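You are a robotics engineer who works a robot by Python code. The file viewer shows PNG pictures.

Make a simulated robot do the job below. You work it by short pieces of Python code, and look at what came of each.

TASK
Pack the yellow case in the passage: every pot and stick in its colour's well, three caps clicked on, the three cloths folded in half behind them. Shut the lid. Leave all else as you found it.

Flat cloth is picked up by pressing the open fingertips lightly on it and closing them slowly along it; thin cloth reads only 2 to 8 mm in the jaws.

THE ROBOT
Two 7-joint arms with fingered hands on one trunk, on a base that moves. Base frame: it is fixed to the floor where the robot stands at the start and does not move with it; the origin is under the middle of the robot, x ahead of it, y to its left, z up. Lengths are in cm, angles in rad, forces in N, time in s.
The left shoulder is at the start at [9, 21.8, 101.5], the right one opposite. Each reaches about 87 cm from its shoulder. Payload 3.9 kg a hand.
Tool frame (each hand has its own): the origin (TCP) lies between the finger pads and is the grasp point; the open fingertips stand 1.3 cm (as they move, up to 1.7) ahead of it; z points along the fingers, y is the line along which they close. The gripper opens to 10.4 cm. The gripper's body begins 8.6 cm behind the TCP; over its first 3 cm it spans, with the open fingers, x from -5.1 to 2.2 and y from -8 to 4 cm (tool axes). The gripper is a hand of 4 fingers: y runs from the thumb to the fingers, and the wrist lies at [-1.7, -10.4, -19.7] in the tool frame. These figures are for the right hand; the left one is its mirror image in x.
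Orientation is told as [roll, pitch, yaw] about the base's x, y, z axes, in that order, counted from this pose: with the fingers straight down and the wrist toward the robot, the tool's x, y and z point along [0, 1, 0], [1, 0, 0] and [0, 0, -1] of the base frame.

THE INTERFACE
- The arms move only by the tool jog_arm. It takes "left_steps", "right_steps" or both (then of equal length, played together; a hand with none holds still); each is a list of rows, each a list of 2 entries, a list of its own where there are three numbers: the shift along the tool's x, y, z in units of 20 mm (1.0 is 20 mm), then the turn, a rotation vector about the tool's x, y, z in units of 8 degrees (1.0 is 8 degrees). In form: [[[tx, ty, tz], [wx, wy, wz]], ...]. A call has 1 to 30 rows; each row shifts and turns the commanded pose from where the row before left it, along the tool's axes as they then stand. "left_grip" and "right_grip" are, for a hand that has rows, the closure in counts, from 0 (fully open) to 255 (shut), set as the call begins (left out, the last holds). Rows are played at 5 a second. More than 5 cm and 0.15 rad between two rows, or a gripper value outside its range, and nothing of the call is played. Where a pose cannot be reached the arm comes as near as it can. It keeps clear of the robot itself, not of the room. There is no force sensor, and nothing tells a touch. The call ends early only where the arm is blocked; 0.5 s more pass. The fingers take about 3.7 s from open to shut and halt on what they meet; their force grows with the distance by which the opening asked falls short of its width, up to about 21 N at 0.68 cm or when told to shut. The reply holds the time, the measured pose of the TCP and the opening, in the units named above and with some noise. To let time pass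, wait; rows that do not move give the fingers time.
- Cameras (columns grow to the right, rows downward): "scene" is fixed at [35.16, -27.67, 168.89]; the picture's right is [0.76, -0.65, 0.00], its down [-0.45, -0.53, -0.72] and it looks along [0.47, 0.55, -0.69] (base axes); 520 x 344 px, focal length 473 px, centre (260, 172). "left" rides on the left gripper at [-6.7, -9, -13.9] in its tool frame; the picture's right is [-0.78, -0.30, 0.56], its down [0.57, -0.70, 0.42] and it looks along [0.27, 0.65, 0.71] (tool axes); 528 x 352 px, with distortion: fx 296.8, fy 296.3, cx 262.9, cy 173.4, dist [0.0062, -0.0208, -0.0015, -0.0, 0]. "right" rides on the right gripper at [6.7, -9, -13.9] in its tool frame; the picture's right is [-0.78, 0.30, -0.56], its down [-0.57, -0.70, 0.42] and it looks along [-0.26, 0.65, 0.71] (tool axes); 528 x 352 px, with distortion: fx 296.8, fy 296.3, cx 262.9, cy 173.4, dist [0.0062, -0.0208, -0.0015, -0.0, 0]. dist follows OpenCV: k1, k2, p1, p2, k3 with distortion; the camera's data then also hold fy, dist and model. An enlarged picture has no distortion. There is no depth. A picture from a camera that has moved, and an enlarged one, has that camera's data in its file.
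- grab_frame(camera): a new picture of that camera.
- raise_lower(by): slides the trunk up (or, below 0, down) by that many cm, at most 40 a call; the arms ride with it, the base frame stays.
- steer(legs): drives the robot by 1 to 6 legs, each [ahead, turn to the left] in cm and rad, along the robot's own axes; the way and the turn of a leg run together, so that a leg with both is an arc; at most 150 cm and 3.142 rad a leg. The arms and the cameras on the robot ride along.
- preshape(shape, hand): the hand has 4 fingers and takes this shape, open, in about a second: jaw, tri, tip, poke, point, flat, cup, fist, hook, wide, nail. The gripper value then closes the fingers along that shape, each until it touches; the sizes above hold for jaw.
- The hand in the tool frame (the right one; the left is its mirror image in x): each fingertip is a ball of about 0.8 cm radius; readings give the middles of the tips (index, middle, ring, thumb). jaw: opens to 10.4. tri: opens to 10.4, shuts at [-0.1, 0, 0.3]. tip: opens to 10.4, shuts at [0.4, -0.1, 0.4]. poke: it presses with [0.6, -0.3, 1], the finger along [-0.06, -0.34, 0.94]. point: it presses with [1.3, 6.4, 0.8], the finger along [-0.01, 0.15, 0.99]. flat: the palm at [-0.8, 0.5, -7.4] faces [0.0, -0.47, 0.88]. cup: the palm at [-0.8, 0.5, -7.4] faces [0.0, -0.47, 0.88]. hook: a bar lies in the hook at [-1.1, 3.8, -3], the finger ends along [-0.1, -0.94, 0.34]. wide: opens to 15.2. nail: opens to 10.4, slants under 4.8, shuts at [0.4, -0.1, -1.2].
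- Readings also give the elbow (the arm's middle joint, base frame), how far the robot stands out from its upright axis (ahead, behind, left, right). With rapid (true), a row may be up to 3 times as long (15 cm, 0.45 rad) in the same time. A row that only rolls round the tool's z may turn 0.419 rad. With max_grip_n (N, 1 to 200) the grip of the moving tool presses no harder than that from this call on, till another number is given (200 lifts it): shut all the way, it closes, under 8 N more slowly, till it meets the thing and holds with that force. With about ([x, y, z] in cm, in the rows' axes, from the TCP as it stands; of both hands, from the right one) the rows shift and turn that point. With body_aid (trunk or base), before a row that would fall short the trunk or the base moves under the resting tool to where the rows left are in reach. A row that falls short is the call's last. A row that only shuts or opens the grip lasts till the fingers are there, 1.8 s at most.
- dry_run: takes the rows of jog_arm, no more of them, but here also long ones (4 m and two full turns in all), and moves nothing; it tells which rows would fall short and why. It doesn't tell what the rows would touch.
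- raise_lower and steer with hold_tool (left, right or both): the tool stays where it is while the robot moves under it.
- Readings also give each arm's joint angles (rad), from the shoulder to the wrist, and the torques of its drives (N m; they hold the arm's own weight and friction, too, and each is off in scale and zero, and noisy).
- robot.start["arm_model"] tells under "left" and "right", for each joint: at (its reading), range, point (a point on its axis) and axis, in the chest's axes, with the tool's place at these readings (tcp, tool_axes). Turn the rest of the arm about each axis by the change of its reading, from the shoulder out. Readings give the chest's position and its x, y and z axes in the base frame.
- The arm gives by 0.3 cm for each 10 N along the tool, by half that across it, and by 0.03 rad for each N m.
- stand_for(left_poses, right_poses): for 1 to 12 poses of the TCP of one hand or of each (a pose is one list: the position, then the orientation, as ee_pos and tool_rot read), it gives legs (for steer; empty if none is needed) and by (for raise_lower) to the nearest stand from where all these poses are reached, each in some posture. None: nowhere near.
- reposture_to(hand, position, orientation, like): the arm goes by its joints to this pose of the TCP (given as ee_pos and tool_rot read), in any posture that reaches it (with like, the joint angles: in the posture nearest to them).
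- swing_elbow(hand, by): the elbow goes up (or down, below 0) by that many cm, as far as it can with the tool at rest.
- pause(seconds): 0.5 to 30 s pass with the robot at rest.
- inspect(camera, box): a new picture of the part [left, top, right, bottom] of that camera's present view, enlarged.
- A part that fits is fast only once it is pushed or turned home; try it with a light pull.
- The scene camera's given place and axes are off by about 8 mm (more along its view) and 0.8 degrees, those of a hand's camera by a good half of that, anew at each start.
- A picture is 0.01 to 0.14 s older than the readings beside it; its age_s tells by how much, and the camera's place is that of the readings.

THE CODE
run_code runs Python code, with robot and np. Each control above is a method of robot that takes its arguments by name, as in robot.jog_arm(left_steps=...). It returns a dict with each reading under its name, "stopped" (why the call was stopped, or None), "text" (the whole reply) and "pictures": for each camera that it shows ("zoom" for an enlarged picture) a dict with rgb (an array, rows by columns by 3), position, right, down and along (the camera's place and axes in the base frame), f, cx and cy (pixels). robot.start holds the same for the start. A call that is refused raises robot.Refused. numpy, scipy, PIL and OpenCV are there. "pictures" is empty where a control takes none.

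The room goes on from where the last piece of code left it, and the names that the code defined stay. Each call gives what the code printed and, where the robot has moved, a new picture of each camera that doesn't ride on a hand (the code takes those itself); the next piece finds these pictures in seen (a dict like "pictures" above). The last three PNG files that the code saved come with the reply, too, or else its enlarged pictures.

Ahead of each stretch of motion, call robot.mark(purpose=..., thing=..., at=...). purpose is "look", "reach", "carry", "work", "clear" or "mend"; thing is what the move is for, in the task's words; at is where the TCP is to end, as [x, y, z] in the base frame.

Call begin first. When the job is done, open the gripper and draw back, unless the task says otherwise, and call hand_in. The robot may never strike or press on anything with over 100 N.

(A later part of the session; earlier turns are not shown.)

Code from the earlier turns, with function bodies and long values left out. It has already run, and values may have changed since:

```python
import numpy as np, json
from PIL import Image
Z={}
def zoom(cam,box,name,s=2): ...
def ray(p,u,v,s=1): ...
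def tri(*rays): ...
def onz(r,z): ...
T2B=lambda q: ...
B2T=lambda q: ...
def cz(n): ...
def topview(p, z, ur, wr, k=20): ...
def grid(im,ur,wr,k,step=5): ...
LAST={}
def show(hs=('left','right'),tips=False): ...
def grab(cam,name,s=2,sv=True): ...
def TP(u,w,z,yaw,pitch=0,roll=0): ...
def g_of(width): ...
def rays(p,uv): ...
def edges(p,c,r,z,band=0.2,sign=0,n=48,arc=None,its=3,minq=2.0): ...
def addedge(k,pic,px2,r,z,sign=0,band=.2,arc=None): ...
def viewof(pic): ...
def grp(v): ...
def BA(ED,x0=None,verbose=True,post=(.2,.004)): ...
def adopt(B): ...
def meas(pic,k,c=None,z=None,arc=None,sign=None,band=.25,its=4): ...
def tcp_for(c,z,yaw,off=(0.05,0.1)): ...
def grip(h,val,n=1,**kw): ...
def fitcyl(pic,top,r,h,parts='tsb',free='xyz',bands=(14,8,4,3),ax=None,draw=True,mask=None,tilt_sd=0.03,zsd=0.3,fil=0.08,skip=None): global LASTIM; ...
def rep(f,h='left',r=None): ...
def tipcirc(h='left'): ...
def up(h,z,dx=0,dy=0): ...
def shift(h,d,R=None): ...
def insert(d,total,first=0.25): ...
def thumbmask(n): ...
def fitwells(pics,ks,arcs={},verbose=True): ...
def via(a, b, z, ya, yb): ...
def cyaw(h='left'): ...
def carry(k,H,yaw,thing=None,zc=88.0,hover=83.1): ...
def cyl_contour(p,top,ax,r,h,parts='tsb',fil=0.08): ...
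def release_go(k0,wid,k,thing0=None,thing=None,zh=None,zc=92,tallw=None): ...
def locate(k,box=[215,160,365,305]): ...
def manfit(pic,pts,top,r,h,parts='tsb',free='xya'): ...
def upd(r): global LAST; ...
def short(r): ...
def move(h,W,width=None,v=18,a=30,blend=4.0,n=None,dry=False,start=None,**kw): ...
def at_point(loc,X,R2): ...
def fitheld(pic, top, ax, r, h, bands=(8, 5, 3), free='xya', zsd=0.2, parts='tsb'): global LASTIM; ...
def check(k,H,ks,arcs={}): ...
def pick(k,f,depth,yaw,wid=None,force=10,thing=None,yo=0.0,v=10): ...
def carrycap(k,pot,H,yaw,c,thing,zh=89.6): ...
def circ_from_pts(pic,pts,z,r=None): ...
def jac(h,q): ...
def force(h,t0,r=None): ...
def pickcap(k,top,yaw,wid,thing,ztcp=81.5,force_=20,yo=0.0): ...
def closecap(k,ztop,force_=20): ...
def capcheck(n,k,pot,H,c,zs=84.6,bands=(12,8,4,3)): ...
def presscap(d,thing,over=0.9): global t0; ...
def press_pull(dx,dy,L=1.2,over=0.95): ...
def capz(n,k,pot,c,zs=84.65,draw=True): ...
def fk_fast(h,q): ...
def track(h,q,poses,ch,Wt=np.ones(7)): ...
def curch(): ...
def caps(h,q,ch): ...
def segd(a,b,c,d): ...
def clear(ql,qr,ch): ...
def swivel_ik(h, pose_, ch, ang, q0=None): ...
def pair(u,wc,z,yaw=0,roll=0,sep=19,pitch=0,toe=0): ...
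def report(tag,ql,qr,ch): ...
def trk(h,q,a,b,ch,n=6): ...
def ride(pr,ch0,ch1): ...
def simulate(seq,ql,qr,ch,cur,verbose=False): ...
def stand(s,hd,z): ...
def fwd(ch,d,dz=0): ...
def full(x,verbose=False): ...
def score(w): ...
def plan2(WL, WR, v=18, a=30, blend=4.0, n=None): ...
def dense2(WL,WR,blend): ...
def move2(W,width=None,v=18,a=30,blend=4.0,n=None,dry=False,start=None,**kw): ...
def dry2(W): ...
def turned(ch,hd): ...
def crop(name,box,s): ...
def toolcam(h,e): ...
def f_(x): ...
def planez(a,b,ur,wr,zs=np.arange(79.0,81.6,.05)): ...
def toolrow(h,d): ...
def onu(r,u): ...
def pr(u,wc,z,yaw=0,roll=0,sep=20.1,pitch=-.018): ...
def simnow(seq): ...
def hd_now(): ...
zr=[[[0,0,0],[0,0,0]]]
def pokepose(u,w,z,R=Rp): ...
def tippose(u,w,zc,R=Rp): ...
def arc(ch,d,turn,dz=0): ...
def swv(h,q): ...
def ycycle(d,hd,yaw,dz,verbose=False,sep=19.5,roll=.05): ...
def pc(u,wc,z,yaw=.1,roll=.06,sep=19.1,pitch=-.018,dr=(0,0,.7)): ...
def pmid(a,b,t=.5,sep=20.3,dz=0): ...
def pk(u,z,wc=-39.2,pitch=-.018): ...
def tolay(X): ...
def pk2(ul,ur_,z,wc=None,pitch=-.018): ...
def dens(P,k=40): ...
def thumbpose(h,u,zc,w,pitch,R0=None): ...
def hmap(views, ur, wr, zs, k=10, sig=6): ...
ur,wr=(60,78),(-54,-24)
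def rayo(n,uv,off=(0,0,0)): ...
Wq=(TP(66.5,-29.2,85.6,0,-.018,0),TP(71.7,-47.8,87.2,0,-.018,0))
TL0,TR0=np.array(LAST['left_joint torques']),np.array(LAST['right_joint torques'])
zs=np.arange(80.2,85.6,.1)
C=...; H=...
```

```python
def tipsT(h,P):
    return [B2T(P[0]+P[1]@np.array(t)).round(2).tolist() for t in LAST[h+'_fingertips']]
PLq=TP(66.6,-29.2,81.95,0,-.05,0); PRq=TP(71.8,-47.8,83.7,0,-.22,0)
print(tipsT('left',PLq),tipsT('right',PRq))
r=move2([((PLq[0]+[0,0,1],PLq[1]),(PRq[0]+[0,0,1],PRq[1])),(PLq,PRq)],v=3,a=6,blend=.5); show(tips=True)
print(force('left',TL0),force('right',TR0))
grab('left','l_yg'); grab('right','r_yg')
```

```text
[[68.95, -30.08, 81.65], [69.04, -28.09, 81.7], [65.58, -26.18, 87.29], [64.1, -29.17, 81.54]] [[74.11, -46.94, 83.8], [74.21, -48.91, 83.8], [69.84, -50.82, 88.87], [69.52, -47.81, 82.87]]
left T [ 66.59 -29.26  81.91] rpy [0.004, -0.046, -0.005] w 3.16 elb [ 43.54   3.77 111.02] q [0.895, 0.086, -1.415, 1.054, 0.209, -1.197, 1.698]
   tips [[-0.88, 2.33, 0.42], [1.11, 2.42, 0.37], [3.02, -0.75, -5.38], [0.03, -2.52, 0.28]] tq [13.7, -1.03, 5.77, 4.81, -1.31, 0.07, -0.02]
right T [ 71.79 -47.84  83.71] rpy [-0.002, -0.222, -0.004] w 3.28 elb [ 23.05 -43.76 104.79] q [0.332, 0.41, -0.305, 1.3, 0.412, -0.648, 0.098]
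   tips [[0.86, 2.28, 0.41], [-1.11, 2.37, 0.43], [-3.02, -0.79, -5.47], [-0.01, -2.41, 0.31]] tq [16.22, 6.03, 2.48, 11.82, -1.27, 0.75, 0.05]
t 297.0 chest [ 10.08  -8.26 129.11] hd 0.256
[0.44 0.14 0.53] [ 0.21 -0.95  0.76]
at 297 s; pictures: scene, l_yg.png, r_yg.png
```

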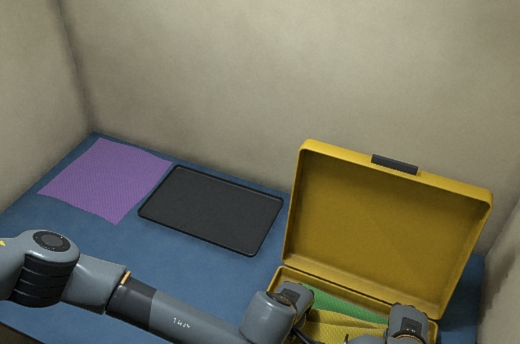

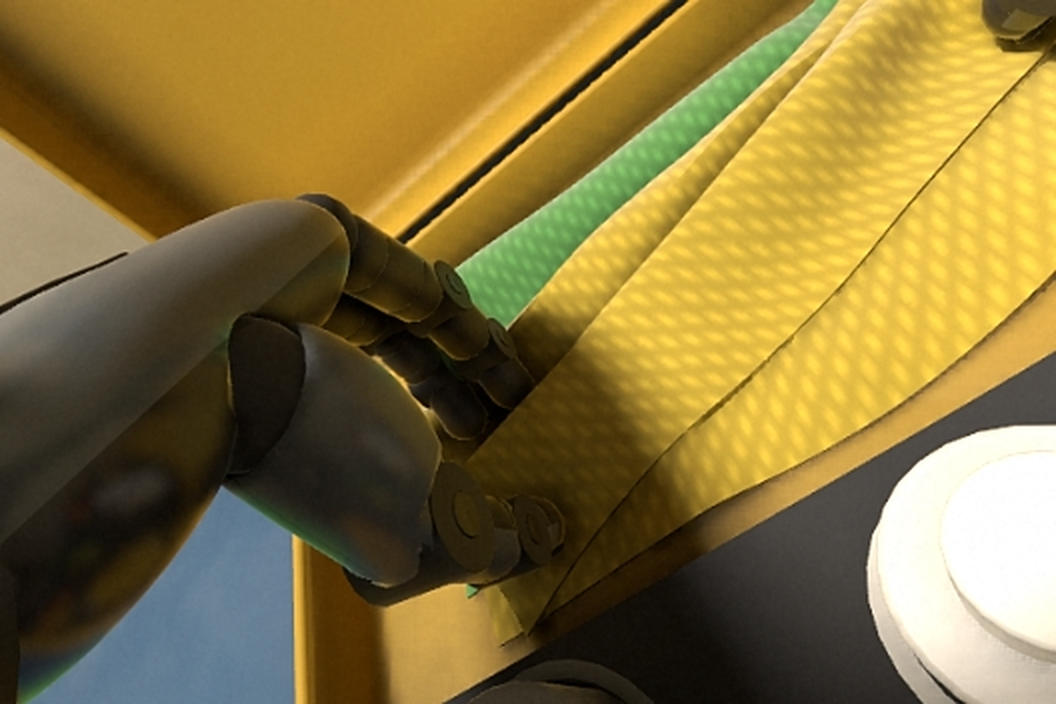

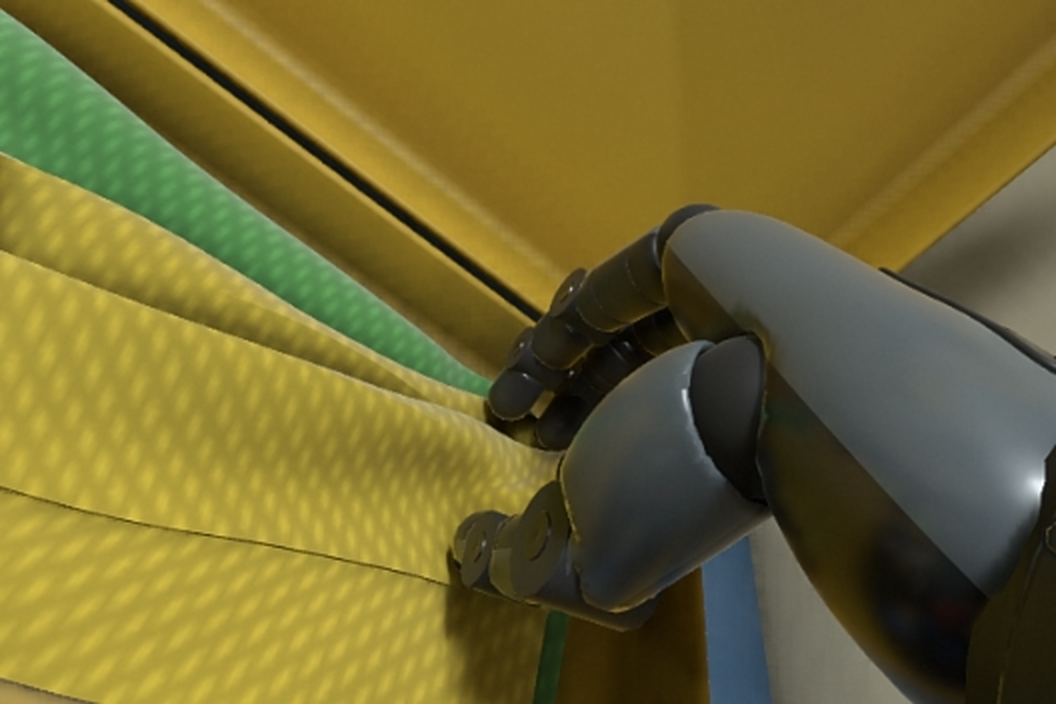

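```python
r=move2([(shift('left',[0,0,-.15]),shift('right',[0,0,-.25]))],v=1.5,a=6); print(force('left',TL0),force('right',TR0))
r=upd(robot.jog_arm(left_steps=zr*9,right_steps=zr*9,left_grip=255,right_grip=255))
show(tips=True); print(force('left',TL0),force('right',TR0))
grab('left','l_yh'); grab('right','r_yh')
```

```text
[ 0.97 -0.47  0.88] [-2.24 -0.51  2.59]
left T [ 66.54 -29.33  82.13] rpy [0.0, -0.047, -0.007] w 0.0 elb [ 43.62   3.74 111.08] q [0.897, 0.086, -1.414, 1.056, 0.209, -1.197, 1.696]
   tips [[-0.76, 0.33, 0.4], [1.02, 0.39, 0.45], [2.92, -0.74, -5.88], [-0.01, -1.16, 0.35]] tq [10.64, 0.73, 4.81, 3.89, -0.58, -0.04, -0.1]
right T [ 71.7  -47.75  83.59] rpy [-0.002, -0.222, -0.004] w 0.0 elb [ 22.93 -43.72 104.7 ] q [0.332, 0.408, -0.307, 1.295, 0.412, -0.642, 0.098]
   tips [[0.68, 0.48, 0.48], [-1.12, 0.24, 0.34], [-2.97, -0.67, -5.81], [-0.12, -1.01, 0.46]] tq [15.62, 7.04, 2.67, 10.63, -1.29, 0.76, -0.03]
t 300.1 chest [  9.96  -8.19 129.14] hd 0.257
[-0.57 -0.49  6.47] [-2.45  0.95  3.74]
at 300 s; pictures: scene, l_yh.png, r_yh.png
```

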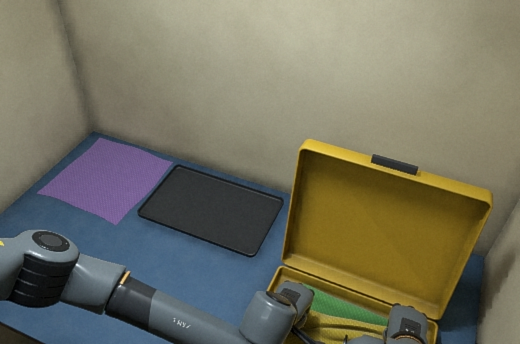

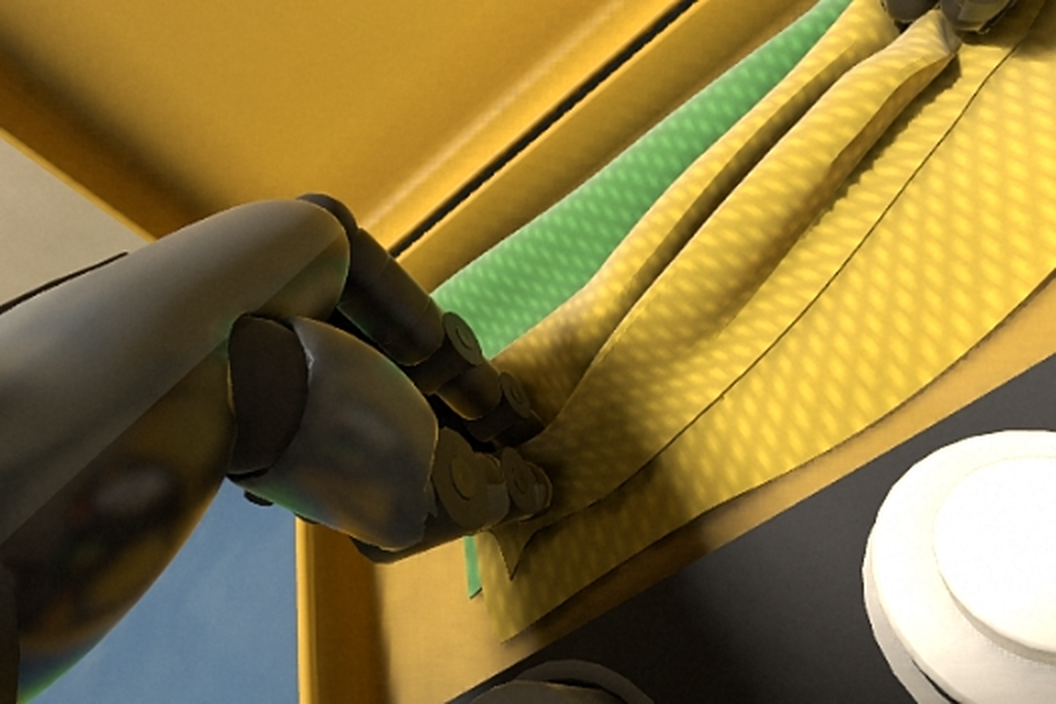

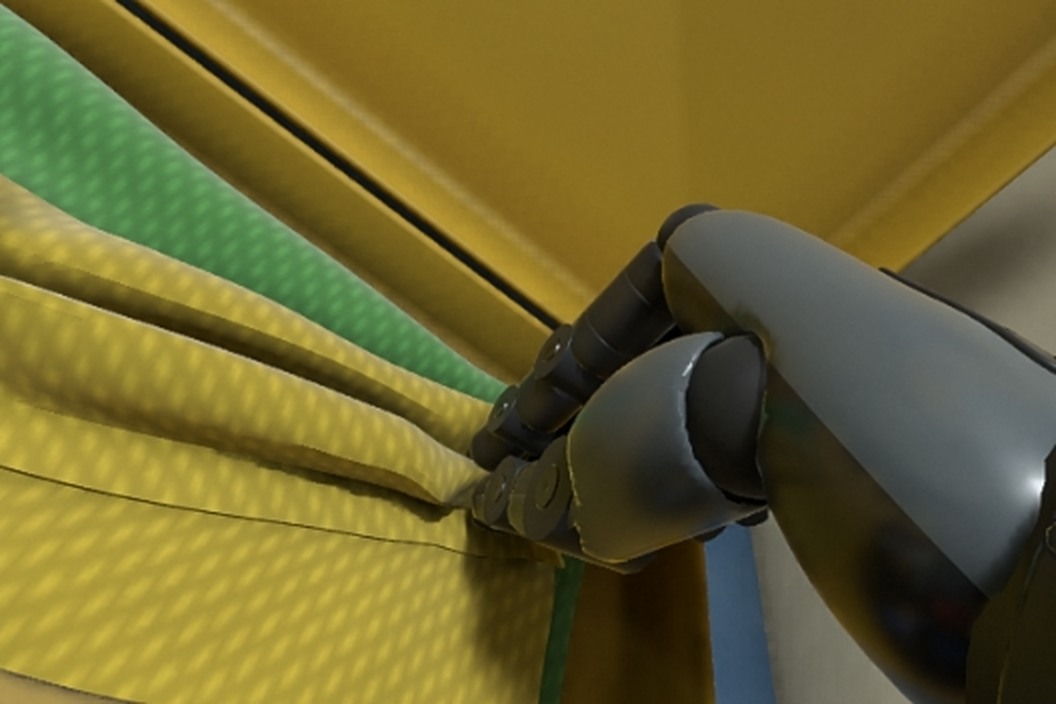

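```python
def lr(ul,ur_,z,wl=-28.9,wr_=-47.9,pl=-.018,prr=-.018,dz=.9): return (TP(ul,wl,z,0,pl,0),TP(ur_,wr_,z+dz,0,prr,0))
r=move2([lr(67.5,71.9,85.5,-29.2,-47.8,prr=-.15,dz=1.3),lr(71.5,72.8,92.5)],v=4,a=8,blend=2); show(tips=True)
grab('left','l_yi'); grab('right','r_yi')
ur,wr=(58,78),(-56,-21)
A_=grid(topview(cz('l_yi'),80.6,ur,wr,22),ur,wr,22);Bq=grid(topview(cz('r_yi'),81.6,ur,wr,22),ur,wr,22)
Image.fromarray(np.vstack([A_,Bq])).save('tv.png')
```

```text
left T [ 71.6  -28.81  92.3 ] rpy [-0.004, -0.019, 0.004] w 0.0 elb [ 47.12   4.91 115.31] q [1.038, 0.187, -1.264, 1.19, 0.379, -1.318, 1.534]
   tips [[-0.76, 0.33, 0.4], [1.07, 0.31, 0.28], [2.95, -0.48, -6.5], [-0.01, -1.16, 0.35]] tq [15.06, 2.51, 7.39, 4.51, -1.44, -0.17, -0.1]
right T [ 72.9  -48.    93.34] rpy [-0.004, -0.024, -0.001] w 0.0 elb [ 27.4  -46.02 108.4 ] q [0.513, 0.49, -0.293, 1.396, 0.518, -1.089, 0.141]
   tips [[0.71, 0.38, 0.51], [-1.12, 0.24, 0.34], [-3.0, -0.34, -6.47], [-0.12, -1.01, 0.46]] tq [18.2, 9.28, 3.65, 10.16, -1.53, 0.68, -0.06]
t 304.3 chest [ 10.09  -8.26 129.18] hd 0.256
at 304 s; pictures: scene, l_yi.png, r_yi.png, tv.png
```

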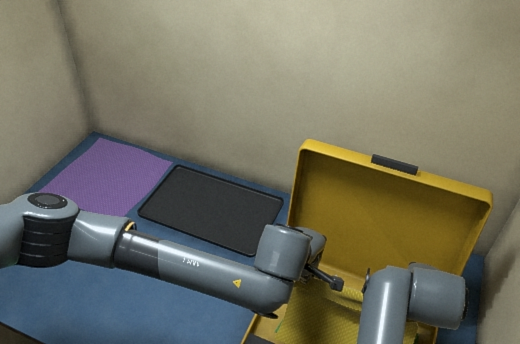

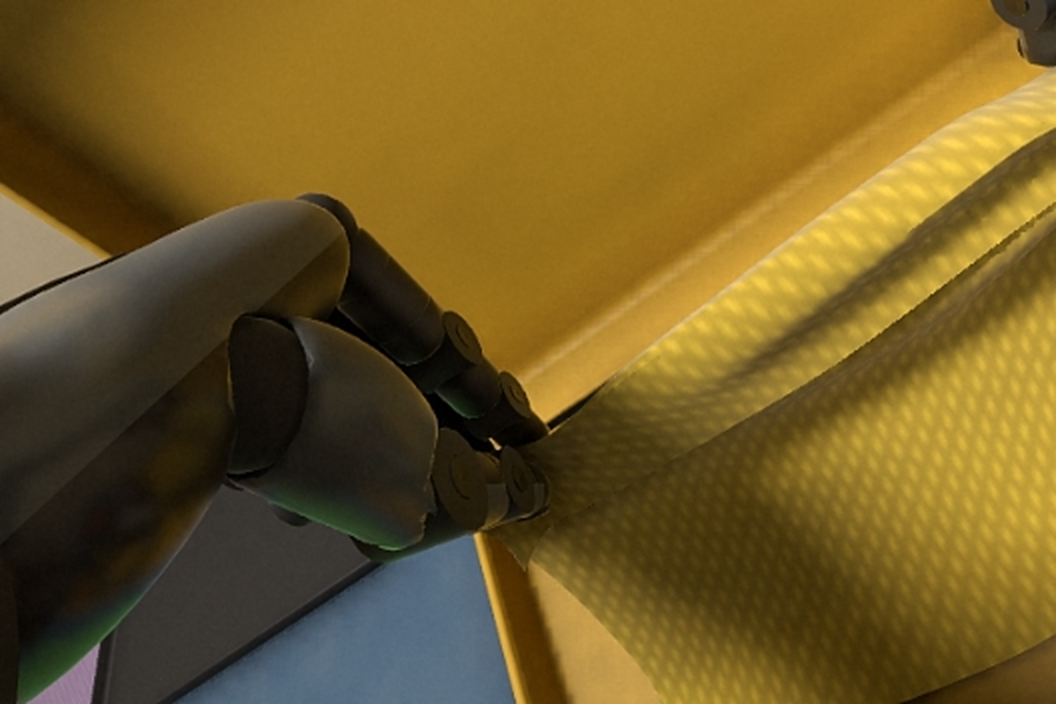

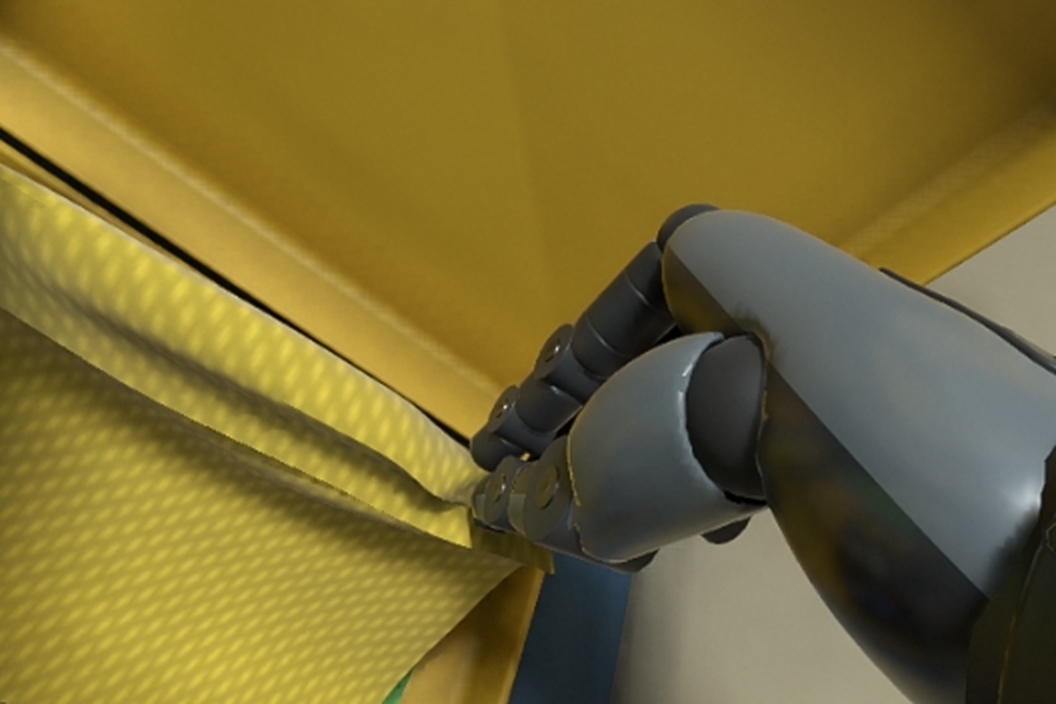

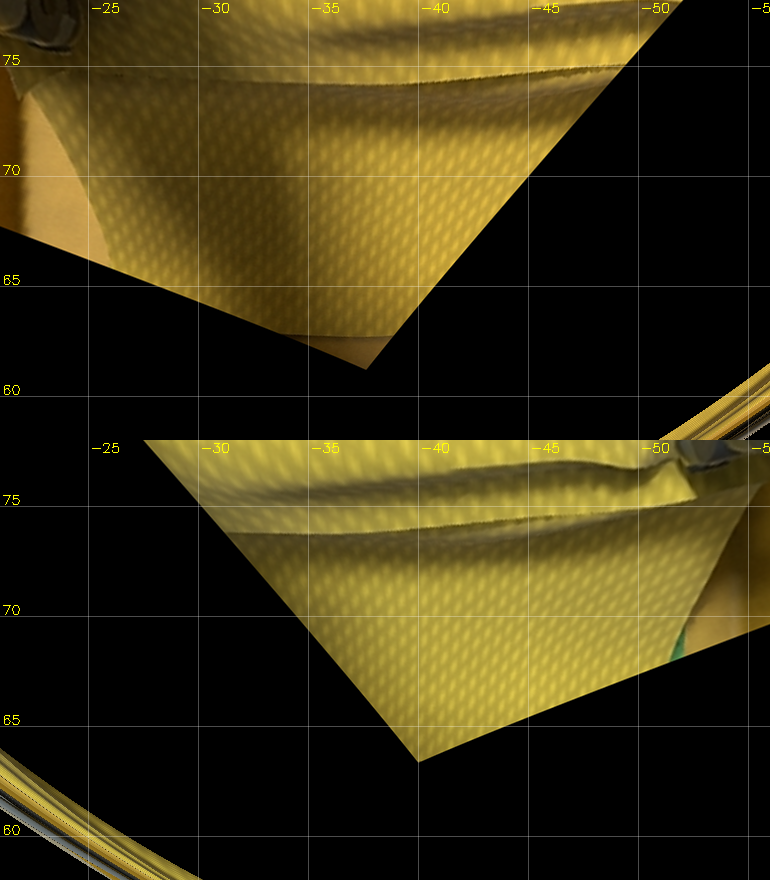

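```python
def onw(r,w):
    o,d=B2T(r[0]),B2T(r[1]); return o+d*(w-o[1])/d[1]
for w in (-26.0,-26.5): print(w,[onw(rayo('l_yi',uv),w)[[0,2]].round(1).tolist() for uv in [(660,700),(625,640),(590,600),(550,572),(527,570),(495,535)]])
for w in (-50.5,-51): print(w,[onw(rayo('r_yi',uv),w)[[0,2]].round(1).tolist() for uv in [(385,700),(410,670),(450,625),(490,585),(520,565),(552,572)]])
zoom('scene',[255,265,375,344],'s_z',2); zoom('left',[220,200,320,300],'l_z',2); zoom('right',[200,210,300,300],'r_z',2)
```

```text
-26.0 [[66.0, 80.7], [68.2, 81.8], [69.6, 83.7], [70.3, 86.3], [70.1, 88.0], [71.1, 89.4]]
-26.5 [[65.7, 82.0], [67.9, 83.0], [69.2, 84.8], [69.9, 87.3], [69.7, 88.9], [70.7, 90.2]]
-50.5 [[67.6, 84.2], [68.6, 85.3], [70.0, 87.2], [71.2, 89.2], [71.6, 90.8], [70.9, 92.8]]
-51 [[67.9, 82.9], [68.9, 84.1], [70.4, 86.1], [71.6, 88.2], [72.0, 89.9], [71.3, 92.0]]
at 304 s; pictures: s_z.png, l_z.png, r_z.png
```

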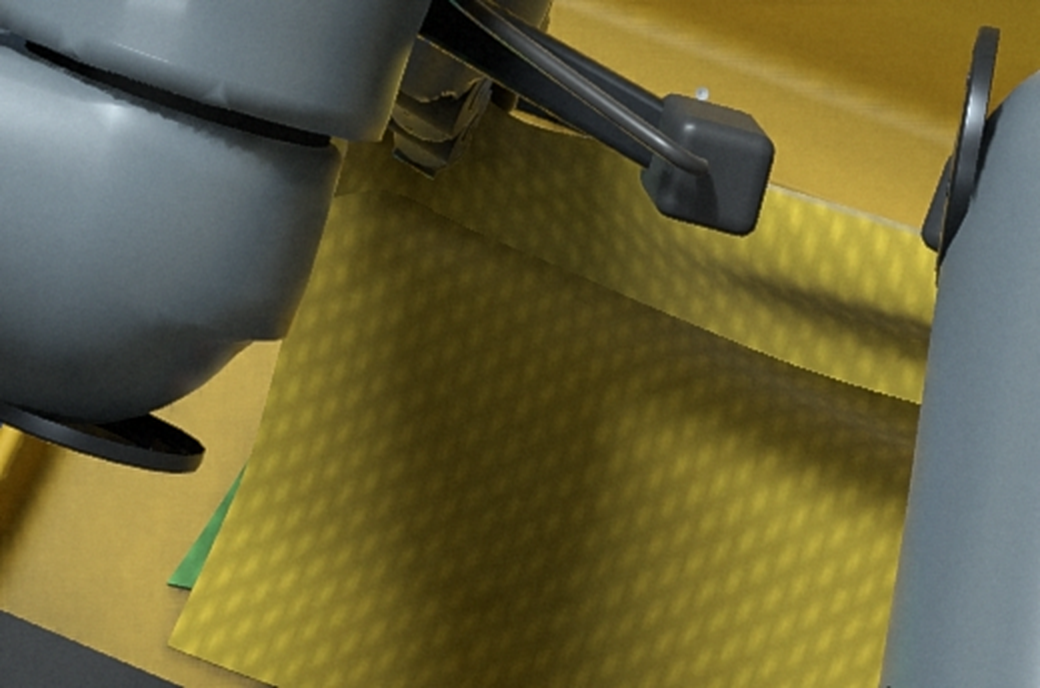

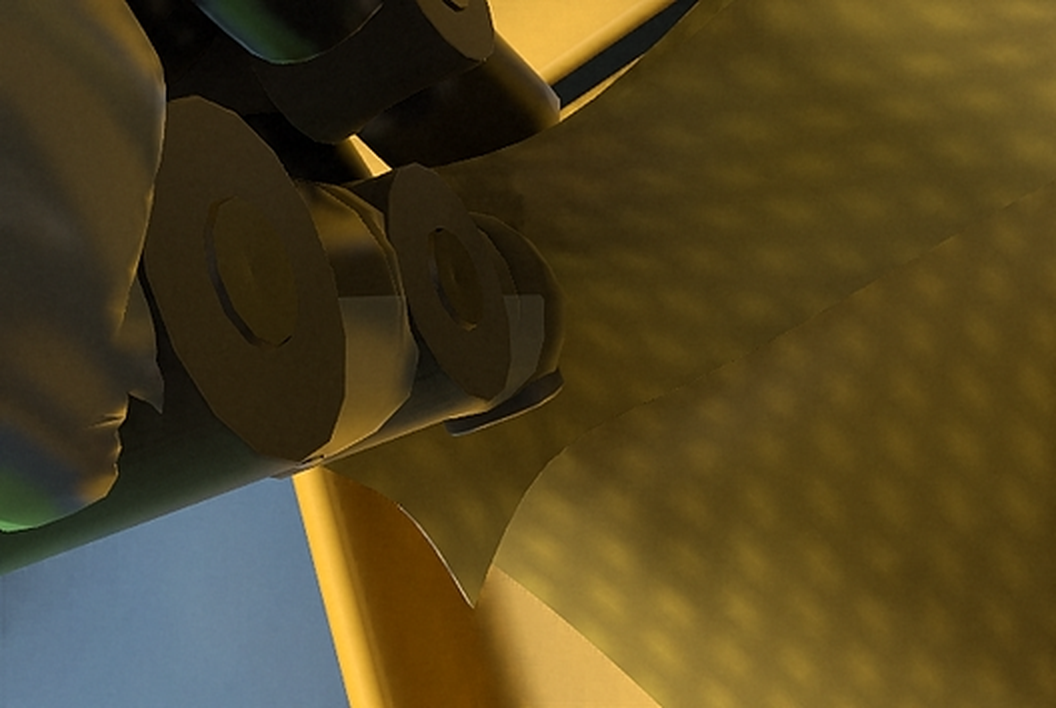

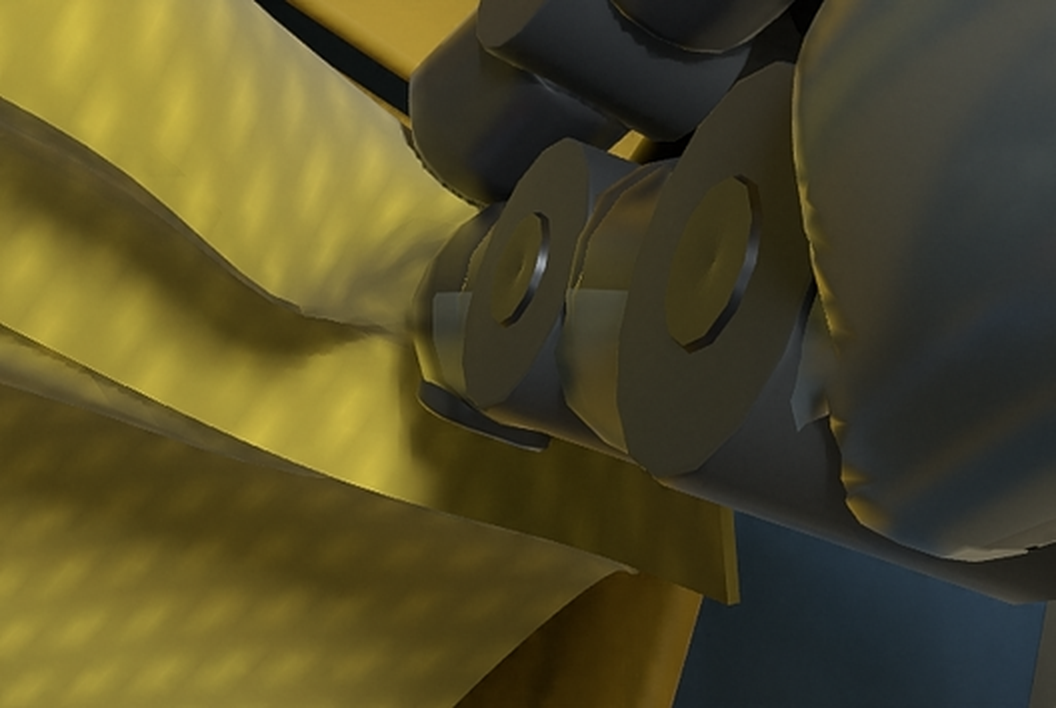

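```python
def lw(ul,ur_,wc,zl,zr_,sep=19.0,pitch=-.018,yaw=0): return (TP(ul,wc+sep/2,zl,yaw,pitch,0),TP(ur_,wc-sep/2,zr_,yaw,pitch,0))
for wc in (-3,-6):
    seq=[('up',lw(69.5,70,-38.4,103,102)),('over',lw(71,71.5,-18,103.5,102.5)),('land',lw(72,72.5,wc,99.5,98.2)),('flat',lw(54.5,57.3,wc,81.3,82.1)),('mid',lw(59,59.5,wc,81.1,81.8,20)),('lift',lw(60,60.5,wc,97,97.7,20)),('case',lw(63,63.5,-38.6,96,96.7,20)),('lay',lw(74,74.5,-38.6,83.3,84,20))]
    print({k:round(float(v),2) for k,v in simnow(seq).items()})
```

```text
up       wallL=30.2 wallR=8.1 arms=1.3 low=101.7 bodyL=5.5 bodyR=8.4 jl=0.43 jr=0.68 err=-0.0 
        L [ 1.12  0.27 -1.14  1.45  0.45 -1.57  1.49] [ 49.   6. 118.] R [ 0.5   0.57 -0.21  1.65  0.57 -1.33  0.19] [ 26. -48. 109.] tcp [ 69. -29. 103.] [ 70. -48. 102.]
over     wallL=15.6 wallR=15.9 arms=1.3 low=100.3 bodyL=9.7 bodyR=6.0 jl=0.42 jr=0.56 err=-0.0 
        L [ 0.8   0.84 -0.95  1.98  0.49 -1.51  1.35] [ 46.  25. 117.] R [ 0.61  0.3  -0.52  1.7   0.26 -1.44  0.54] [ 31. -40. 108.] tcp [ 71.  -8. 104.] [ 71. -27. 102.]
land     wallL=5.6 wallR=23.8 arms=1.4 low=100.8 bodyL=11.8 bodyR=3.7 jl=0.44 jr=0.44 err=-0.0 
        L [ 0.5   1.22 -0.8   2.07  0.55 -1.18  1.24] [ 38.  35. 121.] R [ 0.71  0.04 -0.75  1.42  0.08 -1.36  0.77] [ 34. -32. 108.] tcp [ 72.   6. 100.] [ 72. -12.  98.]
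flat     wallL=4.1 wallR=20.1 arms=1.9 low=92.3 bodyL=11.7 bodyR=5.2 jl=0.34 jr=0.47 err=-0.0 
        L [ 0.01  1.11 -1.03  2.1  -0.2  -1.03  1.62] [ 28.  36. 114.] R [ 0.21  0.2  -1.01  1.64 -0.25 -1.16  0.98] [ 20. -36. 101.] tcp [54.  6. 81.] [ 57. -12.  82.]
mid      wallL=4.9 wallR=20.3 arms=2.3 low=92.1 bodyL=11.6 bodyR=5.0 jl=0.43 jr=0.59 err=-0.0 
        L [ 0.11  1.09 -1.01  2.   -0.09 -0.98  1.57] [ 30.  35. 114.] R [ 0.26  0.19 -0.99  1.57 -0.22 -1.13  0.97] [ 21. -36. 102.] tcp [59.  7. 81.] [ 59. -13.  82.]
lift     wallL=1.7 wallR=21.1 arms=2.3 low=95.7 bodyL=12.7 bodyR=4.6 jl=0.10 jr=0.46 err=-0.0 
        L [ 0.19  1.4  -0.79  2.42  0.3  -1.18  1.49] [ 32.  38. 123.] R [ 0.39  0.14 -0.86  1.89 -0.08 -1.54  0.81] [ 25. -35. 103.] tcp [60.  7. 97.] [ 60. -13.  98.]
case     wallL=30.0 wallR=6.5 arms=2.3 low=99.8 bodyL=5.1 bodyR=9.3 jl=0.16 jr=0.49 err=-0.0 
        L [ 0.91  0.22 -1.2   1.55  0.25 -1.61  1.57] [ 46.   7. 112.] R [ 0.24  0.65 -0.22  1.85  0.58 -1.23  0.23] [ 19. -50. 107.] tcp [ 63. -29.  96.] [ 63. -49.  97.]
lay      wallL=30.1 wallR=8.2 arms=2.3 low=94.3 bodyL=3.1 bodyR=7.2 jl=0.22 jr=0.55 err=-0.0 
        L [ 0.99 -0.02 -1.31  0.72  0.33 -1.02  1.51] [ 44.   0. 113.] R [ 0.58  0.44 -0.41  1.05  0.57 -0.81  0.08] [ 30. -44. 109.] tcp [ 74. -29.  83.] [ 74. -49.  84.]
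{'wallL': 1.71, 'wallR': 6.48, 'arms': 1.31, 'low': 92.08, 'bodyL': 3.11, 'bodyR': 3.74, 'jl': 0.1, 'jr': 0.44, 'err': -0.0}
up       wallL=30.2 wallR=8.1 arms=1.3 low=101.7 bodyL=5.5 bodyR=8.4 jl=0.43 jr=0.68 err=-0.0 
        L [ 1.12  0.27 -1.14  1.45  0.45 -1.57  1.49] [ 49.   6. 118.] R [ 0.5   0.57 -0.21  1.65  0.57 -1.33  0.19] [ 26. -48. 109.] tcp [ 69. -29. 103.] [ 70. -48. 102.]
over     wallL=15.6 wallR=15.9 arms=1.3 low=100.3 bodyL=9.7 bodyR=6.0 jl=0.42 jr=0.56 err=-0.0 
        L [ 0.8   0.84 -0.95  1.98  0.49 -1.51  1.35] [ 46.  25. 117.] R [ 0.61  0.3  -0.52  1.7   0.26 -1.44  0.54] [ 31. -40. 108.] tcp [ 71.  -8. 104.] [ 71. -27. 102.]
land     wallL=7.3 wallR=22.1 arms=1.4 low=100.3 bodyL=11.4 bodyR=4.2 jl=0.46 jr=0.50 err=-0.0 
        L [ 0.56  1.14 -0.85  2.05  0.52 -1.24  1.27] [ 40.  33. 119.] R [ 0.68  0.1  -0.71  1.48  0.1  -1.36  0.73] [ 33. -34. 108.] tcp [ 72.   3. 100.] [ 72. -15.  98.]
flat     wallL=5.6 wallR=18.8 arms=1.9 low=92.3 bodyL=11.4 bodyR=5.7 jl=0.36 jr=0.52 err=-0.0 
        L [ 0.1   1.05 -1.11  2.09 -0.2  -1.1   1.64] [ 30.  35. 113.] R [ 0.17  0.25 -0.96  1.69 -0.23 -1.13  0.92] [ 18. -37. 101.] tcp [54.  3. 81.] [ 57. -15.  82.]
mid      wallL=6.4 wallR=19.0 arms=2.3 low=92.1 bodyL=11.3 bodyR=5.5 jl=0.44 jr=0.64 err=-0.0 
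        L [ 0.18  1.03 -1.08  1.99 -0.09 -1.05  1.59] [ 32.  34. 113.] R [ 0.22  0.23 -0.93  1.62 -0.19 -1.11  0.91] [ 20. -37. 102.] tcp [59.  4. 81.] [ 59. -16.  82.]
lift     wallL=3.3 wallR=19.5 arms=2.3 low=95.5 bodyL=12.3 bodyR=5.1 jl=0.11 jr=0.48 err=-0.0 
        L [ 0.29  1.28 -0.87  2.4   0.28 -1.29  1.48] [ 34.  37. 120.] R [ 0.36  0.2  -0.82  1.94 -0.05 -1.53  0.76] [ 24. -37. 103.] tcp [60.  4. 97.] [ 60. -16.  98.]
case     wallL=30.0 wallR=6.6 arms=2.3 low=99.7 bodyL=5.1 bodyR=9.2 jl=0.19 jr=0.49 err=-0.0 
        L [ 0.91  0.23 -1.2   1.56  0.25 -1.61  1.57] [ 46.   7. 113.] R [ 0.24  0.65 -0.21  1.84  0.58 -1.23  0.22] [ 19. -50. 107.] tcp [ 63. -29.  96.] [ 63. -49.  97.]
lay      wallL=30.1 wallR=8.2 arms=2.3 low=94.3 bodyL=3.1 bodyR=7.2 jl=0.22 jr=0.55 err=-0.0 
        L [ 1.   -0.01 -1.32  0.72  0.33 -1.02  1.51] [ 44.   0. 113.] R [ 0.58  0.43 -0.4   1.05  0.57 -0.82  0.08] [ 30. -44. 109.] tcp [ 74. -29.  83.] [ 74. -49.  84.]
{'wallL': 3.32, 'wallR': 6.59, 'arms': 1.31, 'low': 92.08, 'bodyL': 3.12, 'bodyR': 4.21, 'jl': 0.11, 'jr': 0.48, 'err': -0.0}
at 304 s; pictures: none, as the robot has not moved
```

```python
robot.mark(purpose='mend',thing='yellow cloth',at=[float(x) for x in T2B([56,-6,81.5])])
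Wr=[lw(68.5,69,-38.4,99,98.5),lw(68.5,69,-36,104,103),lw(70.5,71,-12,104,103),lw(72,72.5,-6,101.5,100.3)]
d=move2(Wr,v=12,a=12,dry=True); print(d['text'][:25])
if d['text'].startswith('every'):
    r=move2(Wr,v=12,a=12); show()
    grab('left','l_yj'); grab('right','r_yj'); zoom('scene',[110,200,290,344],'s_z',2)
```

```text
every row is in reach
lef
left T [ 71.98   3.62 101.55] rpy [0.001, -0.012, 0.004] w 0.0 elb [ 39.99  33.05 119.9 ] q [0.576, 1.148, -0.808, 2.08, 0.567, -1.286, 1.248]
right T [ 72.53 -15.38 100.43] rpy [0.003, -0.016, -0.002] w 0.0 elb [ 34.86 -37.2  110.32] q [0.78, 0.22, -0.817, 1.538, 0.251, -1.389, 0.843]
t 309.3 chest [ 10.09  -8.21 129.13] hd 0.256
at 310 s; pictures: scene, l_yj.png, r_yj.png, s_z.png
```

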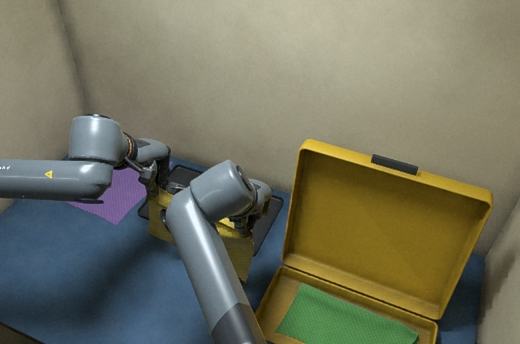

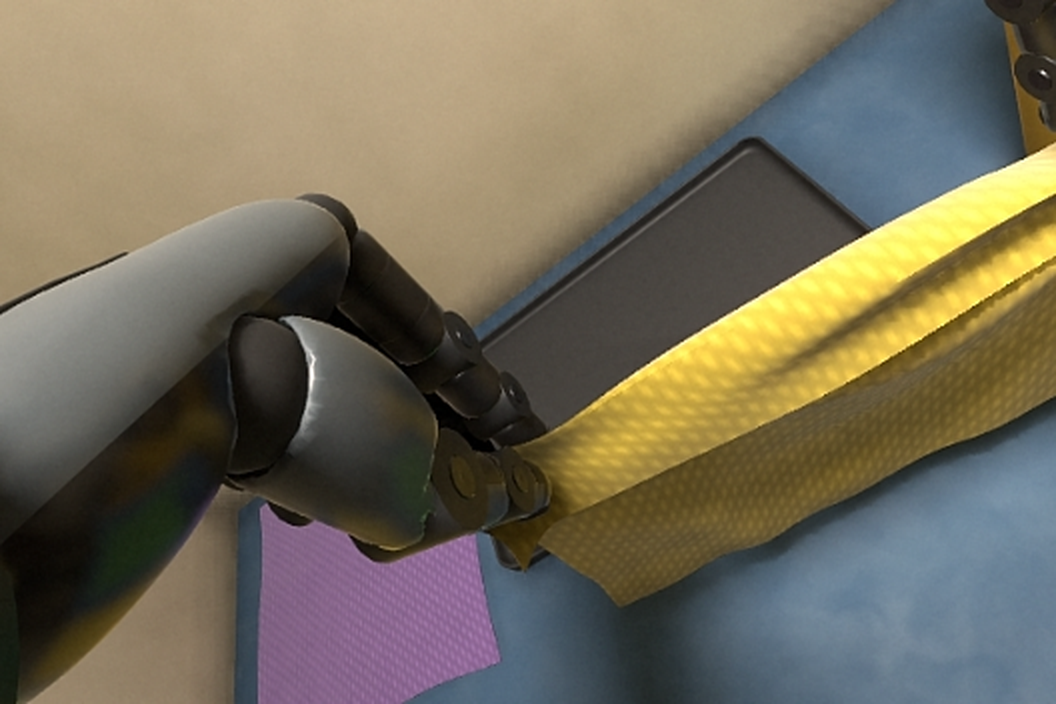

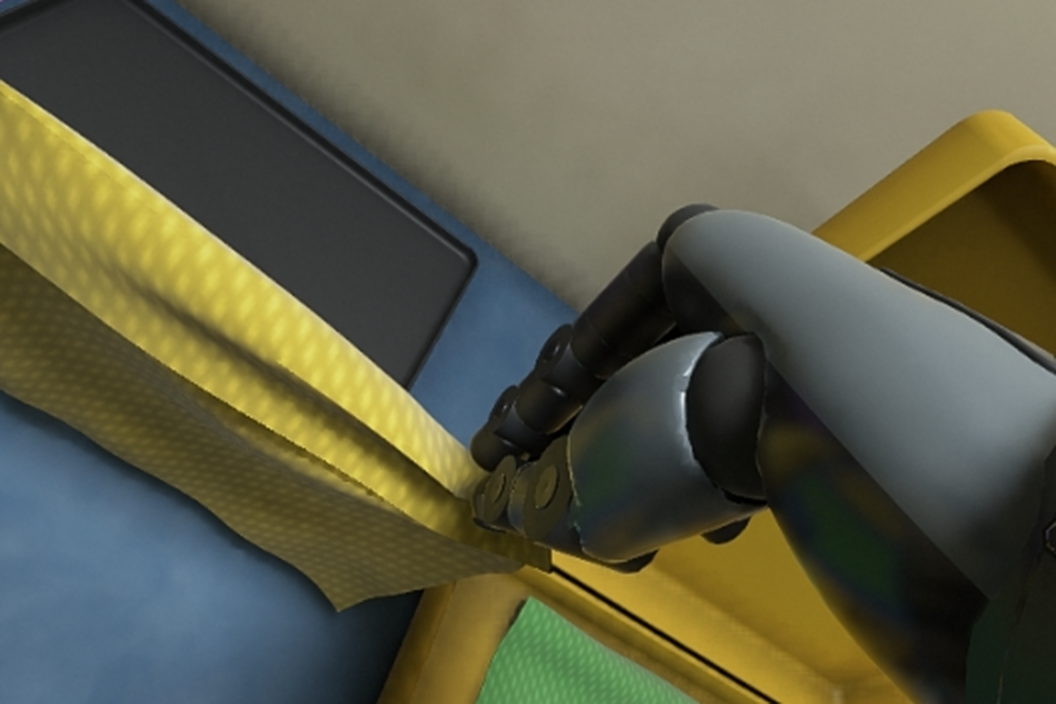

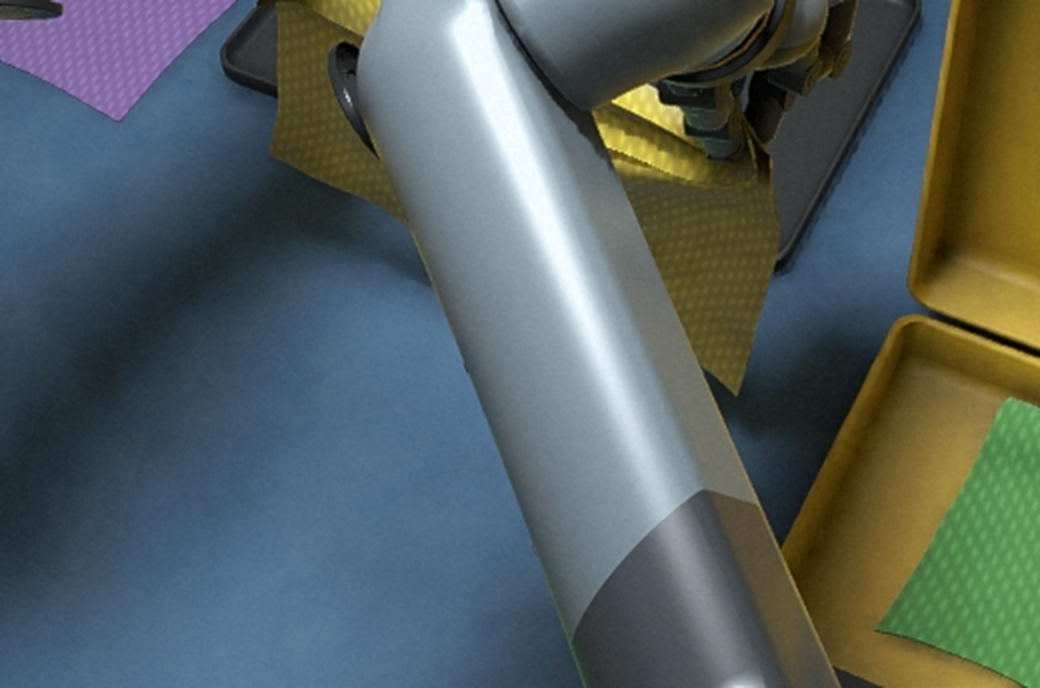

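```python
XL,e=tri(rayo('s_z',(272,153)),rayo('l_yj',(621,607))); print(B2T(XL),e)
XR,e=tri(rayo('s_z',(738,396)),rayo('r_yj',(338,612),(.6,0,.9))); print(B2T(XR),e)
```

```text
[71.18  7.84 86.47] [0.11, 0.11]
[ 70.18 -16.63  83.25] [0.04, 0.04]
at 310 s; pictures: none, as the robot has not moved
```

```python
Wr=[lw(72.5,73,-6,96.3,97.1),lw(68.5,69,-6,92.8,93.6),lw(56.5,57,-6,82.6,83.4),lw(55.7,56.2,-6,81.9,82.7)]
d=move2(Wr,v=8,a=10,blend=1.5,dry=True); print(d['text'][:25])
if d['text'].startswith('every'):
    r=move2(Wr,v=8,a=10,blend=1.5); show()
    TL0,TR0=np.array(LAST['left_joint torques']),np.array(LAST['right_joint torques'])
    grab('left','l_yk'); grab('right','r_yk'); grab('scene','s_yk',sv=False)
    ur,wr=(44,78),(-22,12)
    Image.fromarray(np.hstack([grid(topview(cz(n),z,ur,wr,15),ur,wr,15) for n,z in [('l_yk',79.6),('r_yk',80.5),('s_yk',79.9)]])).save('tv.png')
```

```text
every row is in reach
lef
left T [55.82  3.59 81.91] rpy [0.007, -0.019, -0.008] w 0.0 elb [ 30.08  34.44 112.49] q [0.108, 1.042, -1.075, 2.082, -0.157, -1.105, 1.59]
right T [ 56.18 -15.49  82.75] rpy [0.003, -0.016, 0.002] w 0.0 elb [ 20.22 -41.15 102.71] q [0.265, 0.382, -1.079, 1.766, -0.161, -1.173, 1.068]
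t 314.0 chest [ 10.06  -8.22 129.1 ] hd 0.256
at 314 s; pictures: scene, l_yk.png, r_yk.png, tv.png
```

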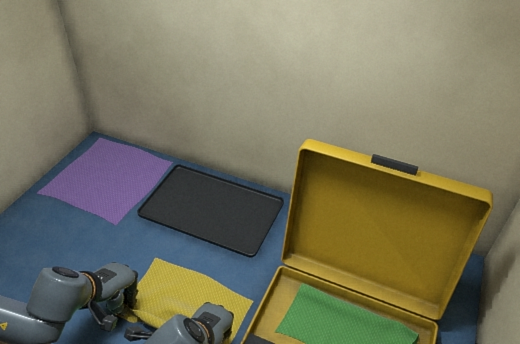

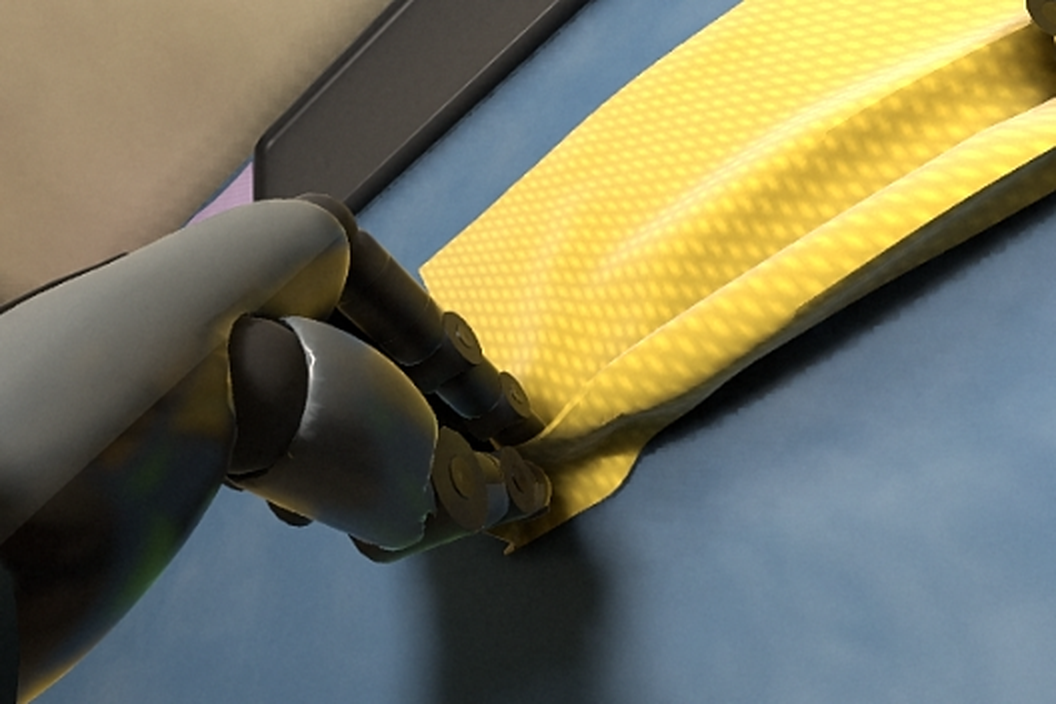

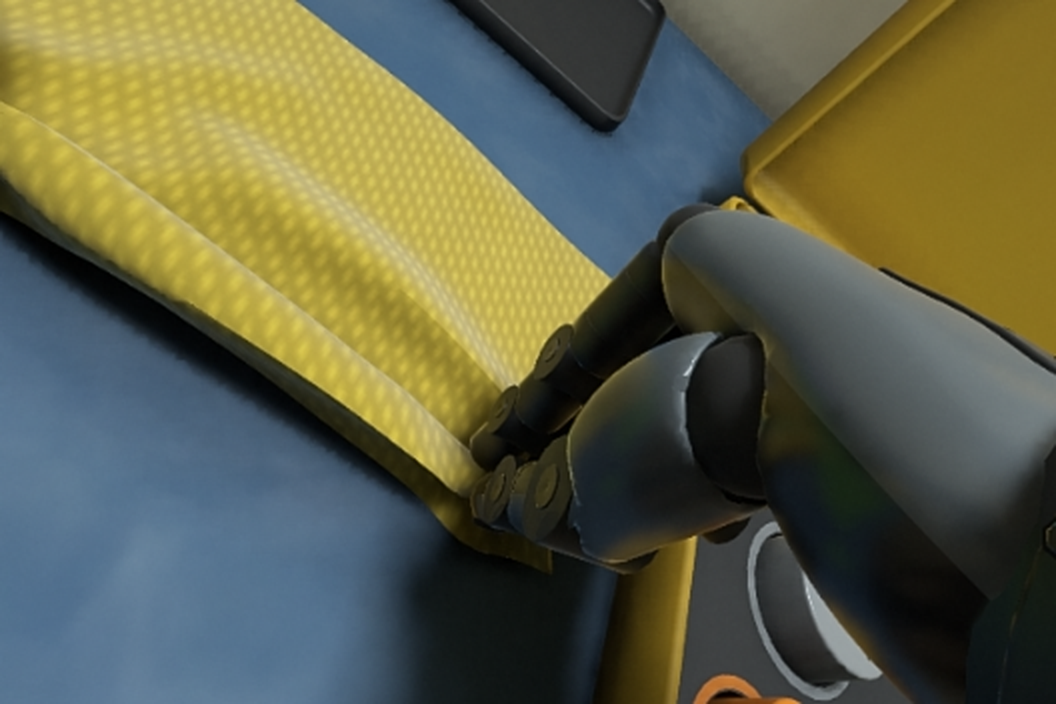

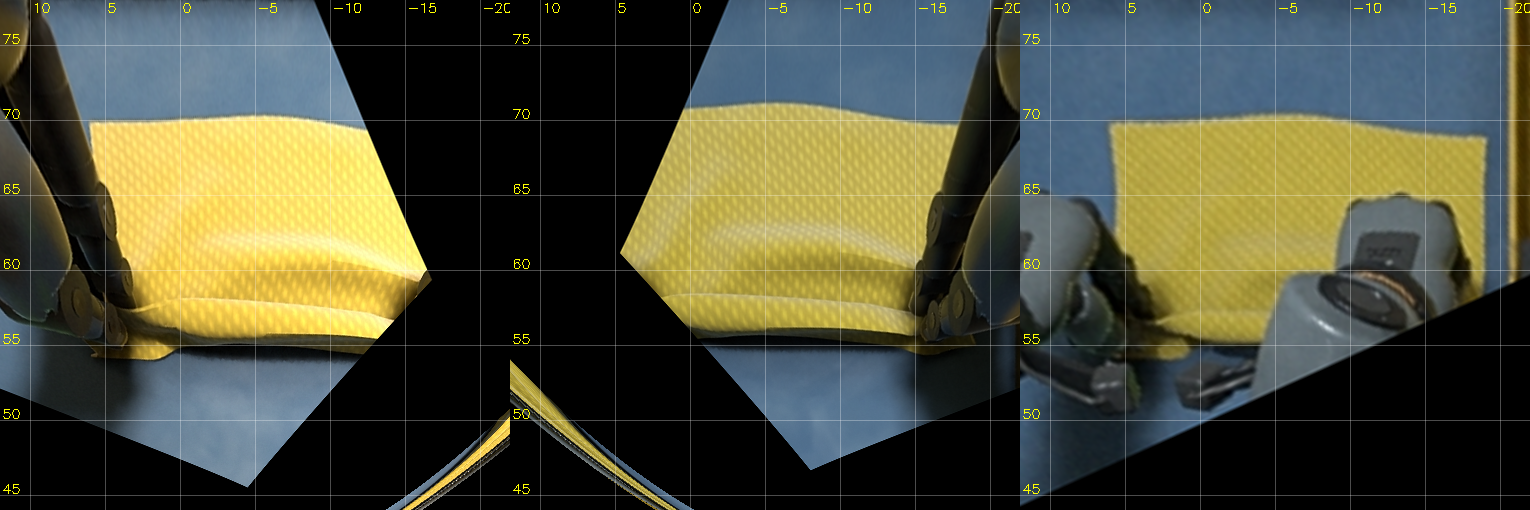

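```python
r=move2([lw(55.8,56.2,-6,81.0,81.8,pitch=-.05)],v=2,a=6); print(force('left',TL0),force('right',TR0)); show(tips=True)
fl,fr=force('left',TL0)[2],force('right',TR0)[2]
```

```text
[1.08 2.44 8.93] [-2.09 -0.78 11.16]
left T [55.71  3.48 81.5 ] rpy [-0.002, -0.056, 0.002] w 0.0 elb [ 29.56  34.27 112.01] q [0.089, 1.023, -1.077, 2.056, -0.229, -1.089, 1.628]
   tips [[-0.76, 0.33, 0.4], [1.07, 0.31, 0.28], [2.95, -0.48, -6.5], [-0.07, -1.2, 0.42]] tq [2.4, 6.11, 2.45, 4.79, 0.1, 0.22, -0.12]
right T [ 56.06 -15.46  82.27] rpy [-0.002, -0.049, 0.004] w 0.0 elb [ 19.84 -41.06 102.6 ] q [0.251, 0.382, -1.091, 1.747, -0.211, -1.138, 1.093]
   tips [[0.7, 0.48, 0.46], [-1.17, 0.27, 0.47], [-3.0, -0.34, -6.47], [-0.12, -1.01, 0.46]] tq [5.73, 0.16, 0.73, 6.62, -0.39, -0.15, -0.06]
t 315.3 chest [  9.82  -8.23 129.15] hd 0.257
at 315 s; pictures: scene
```

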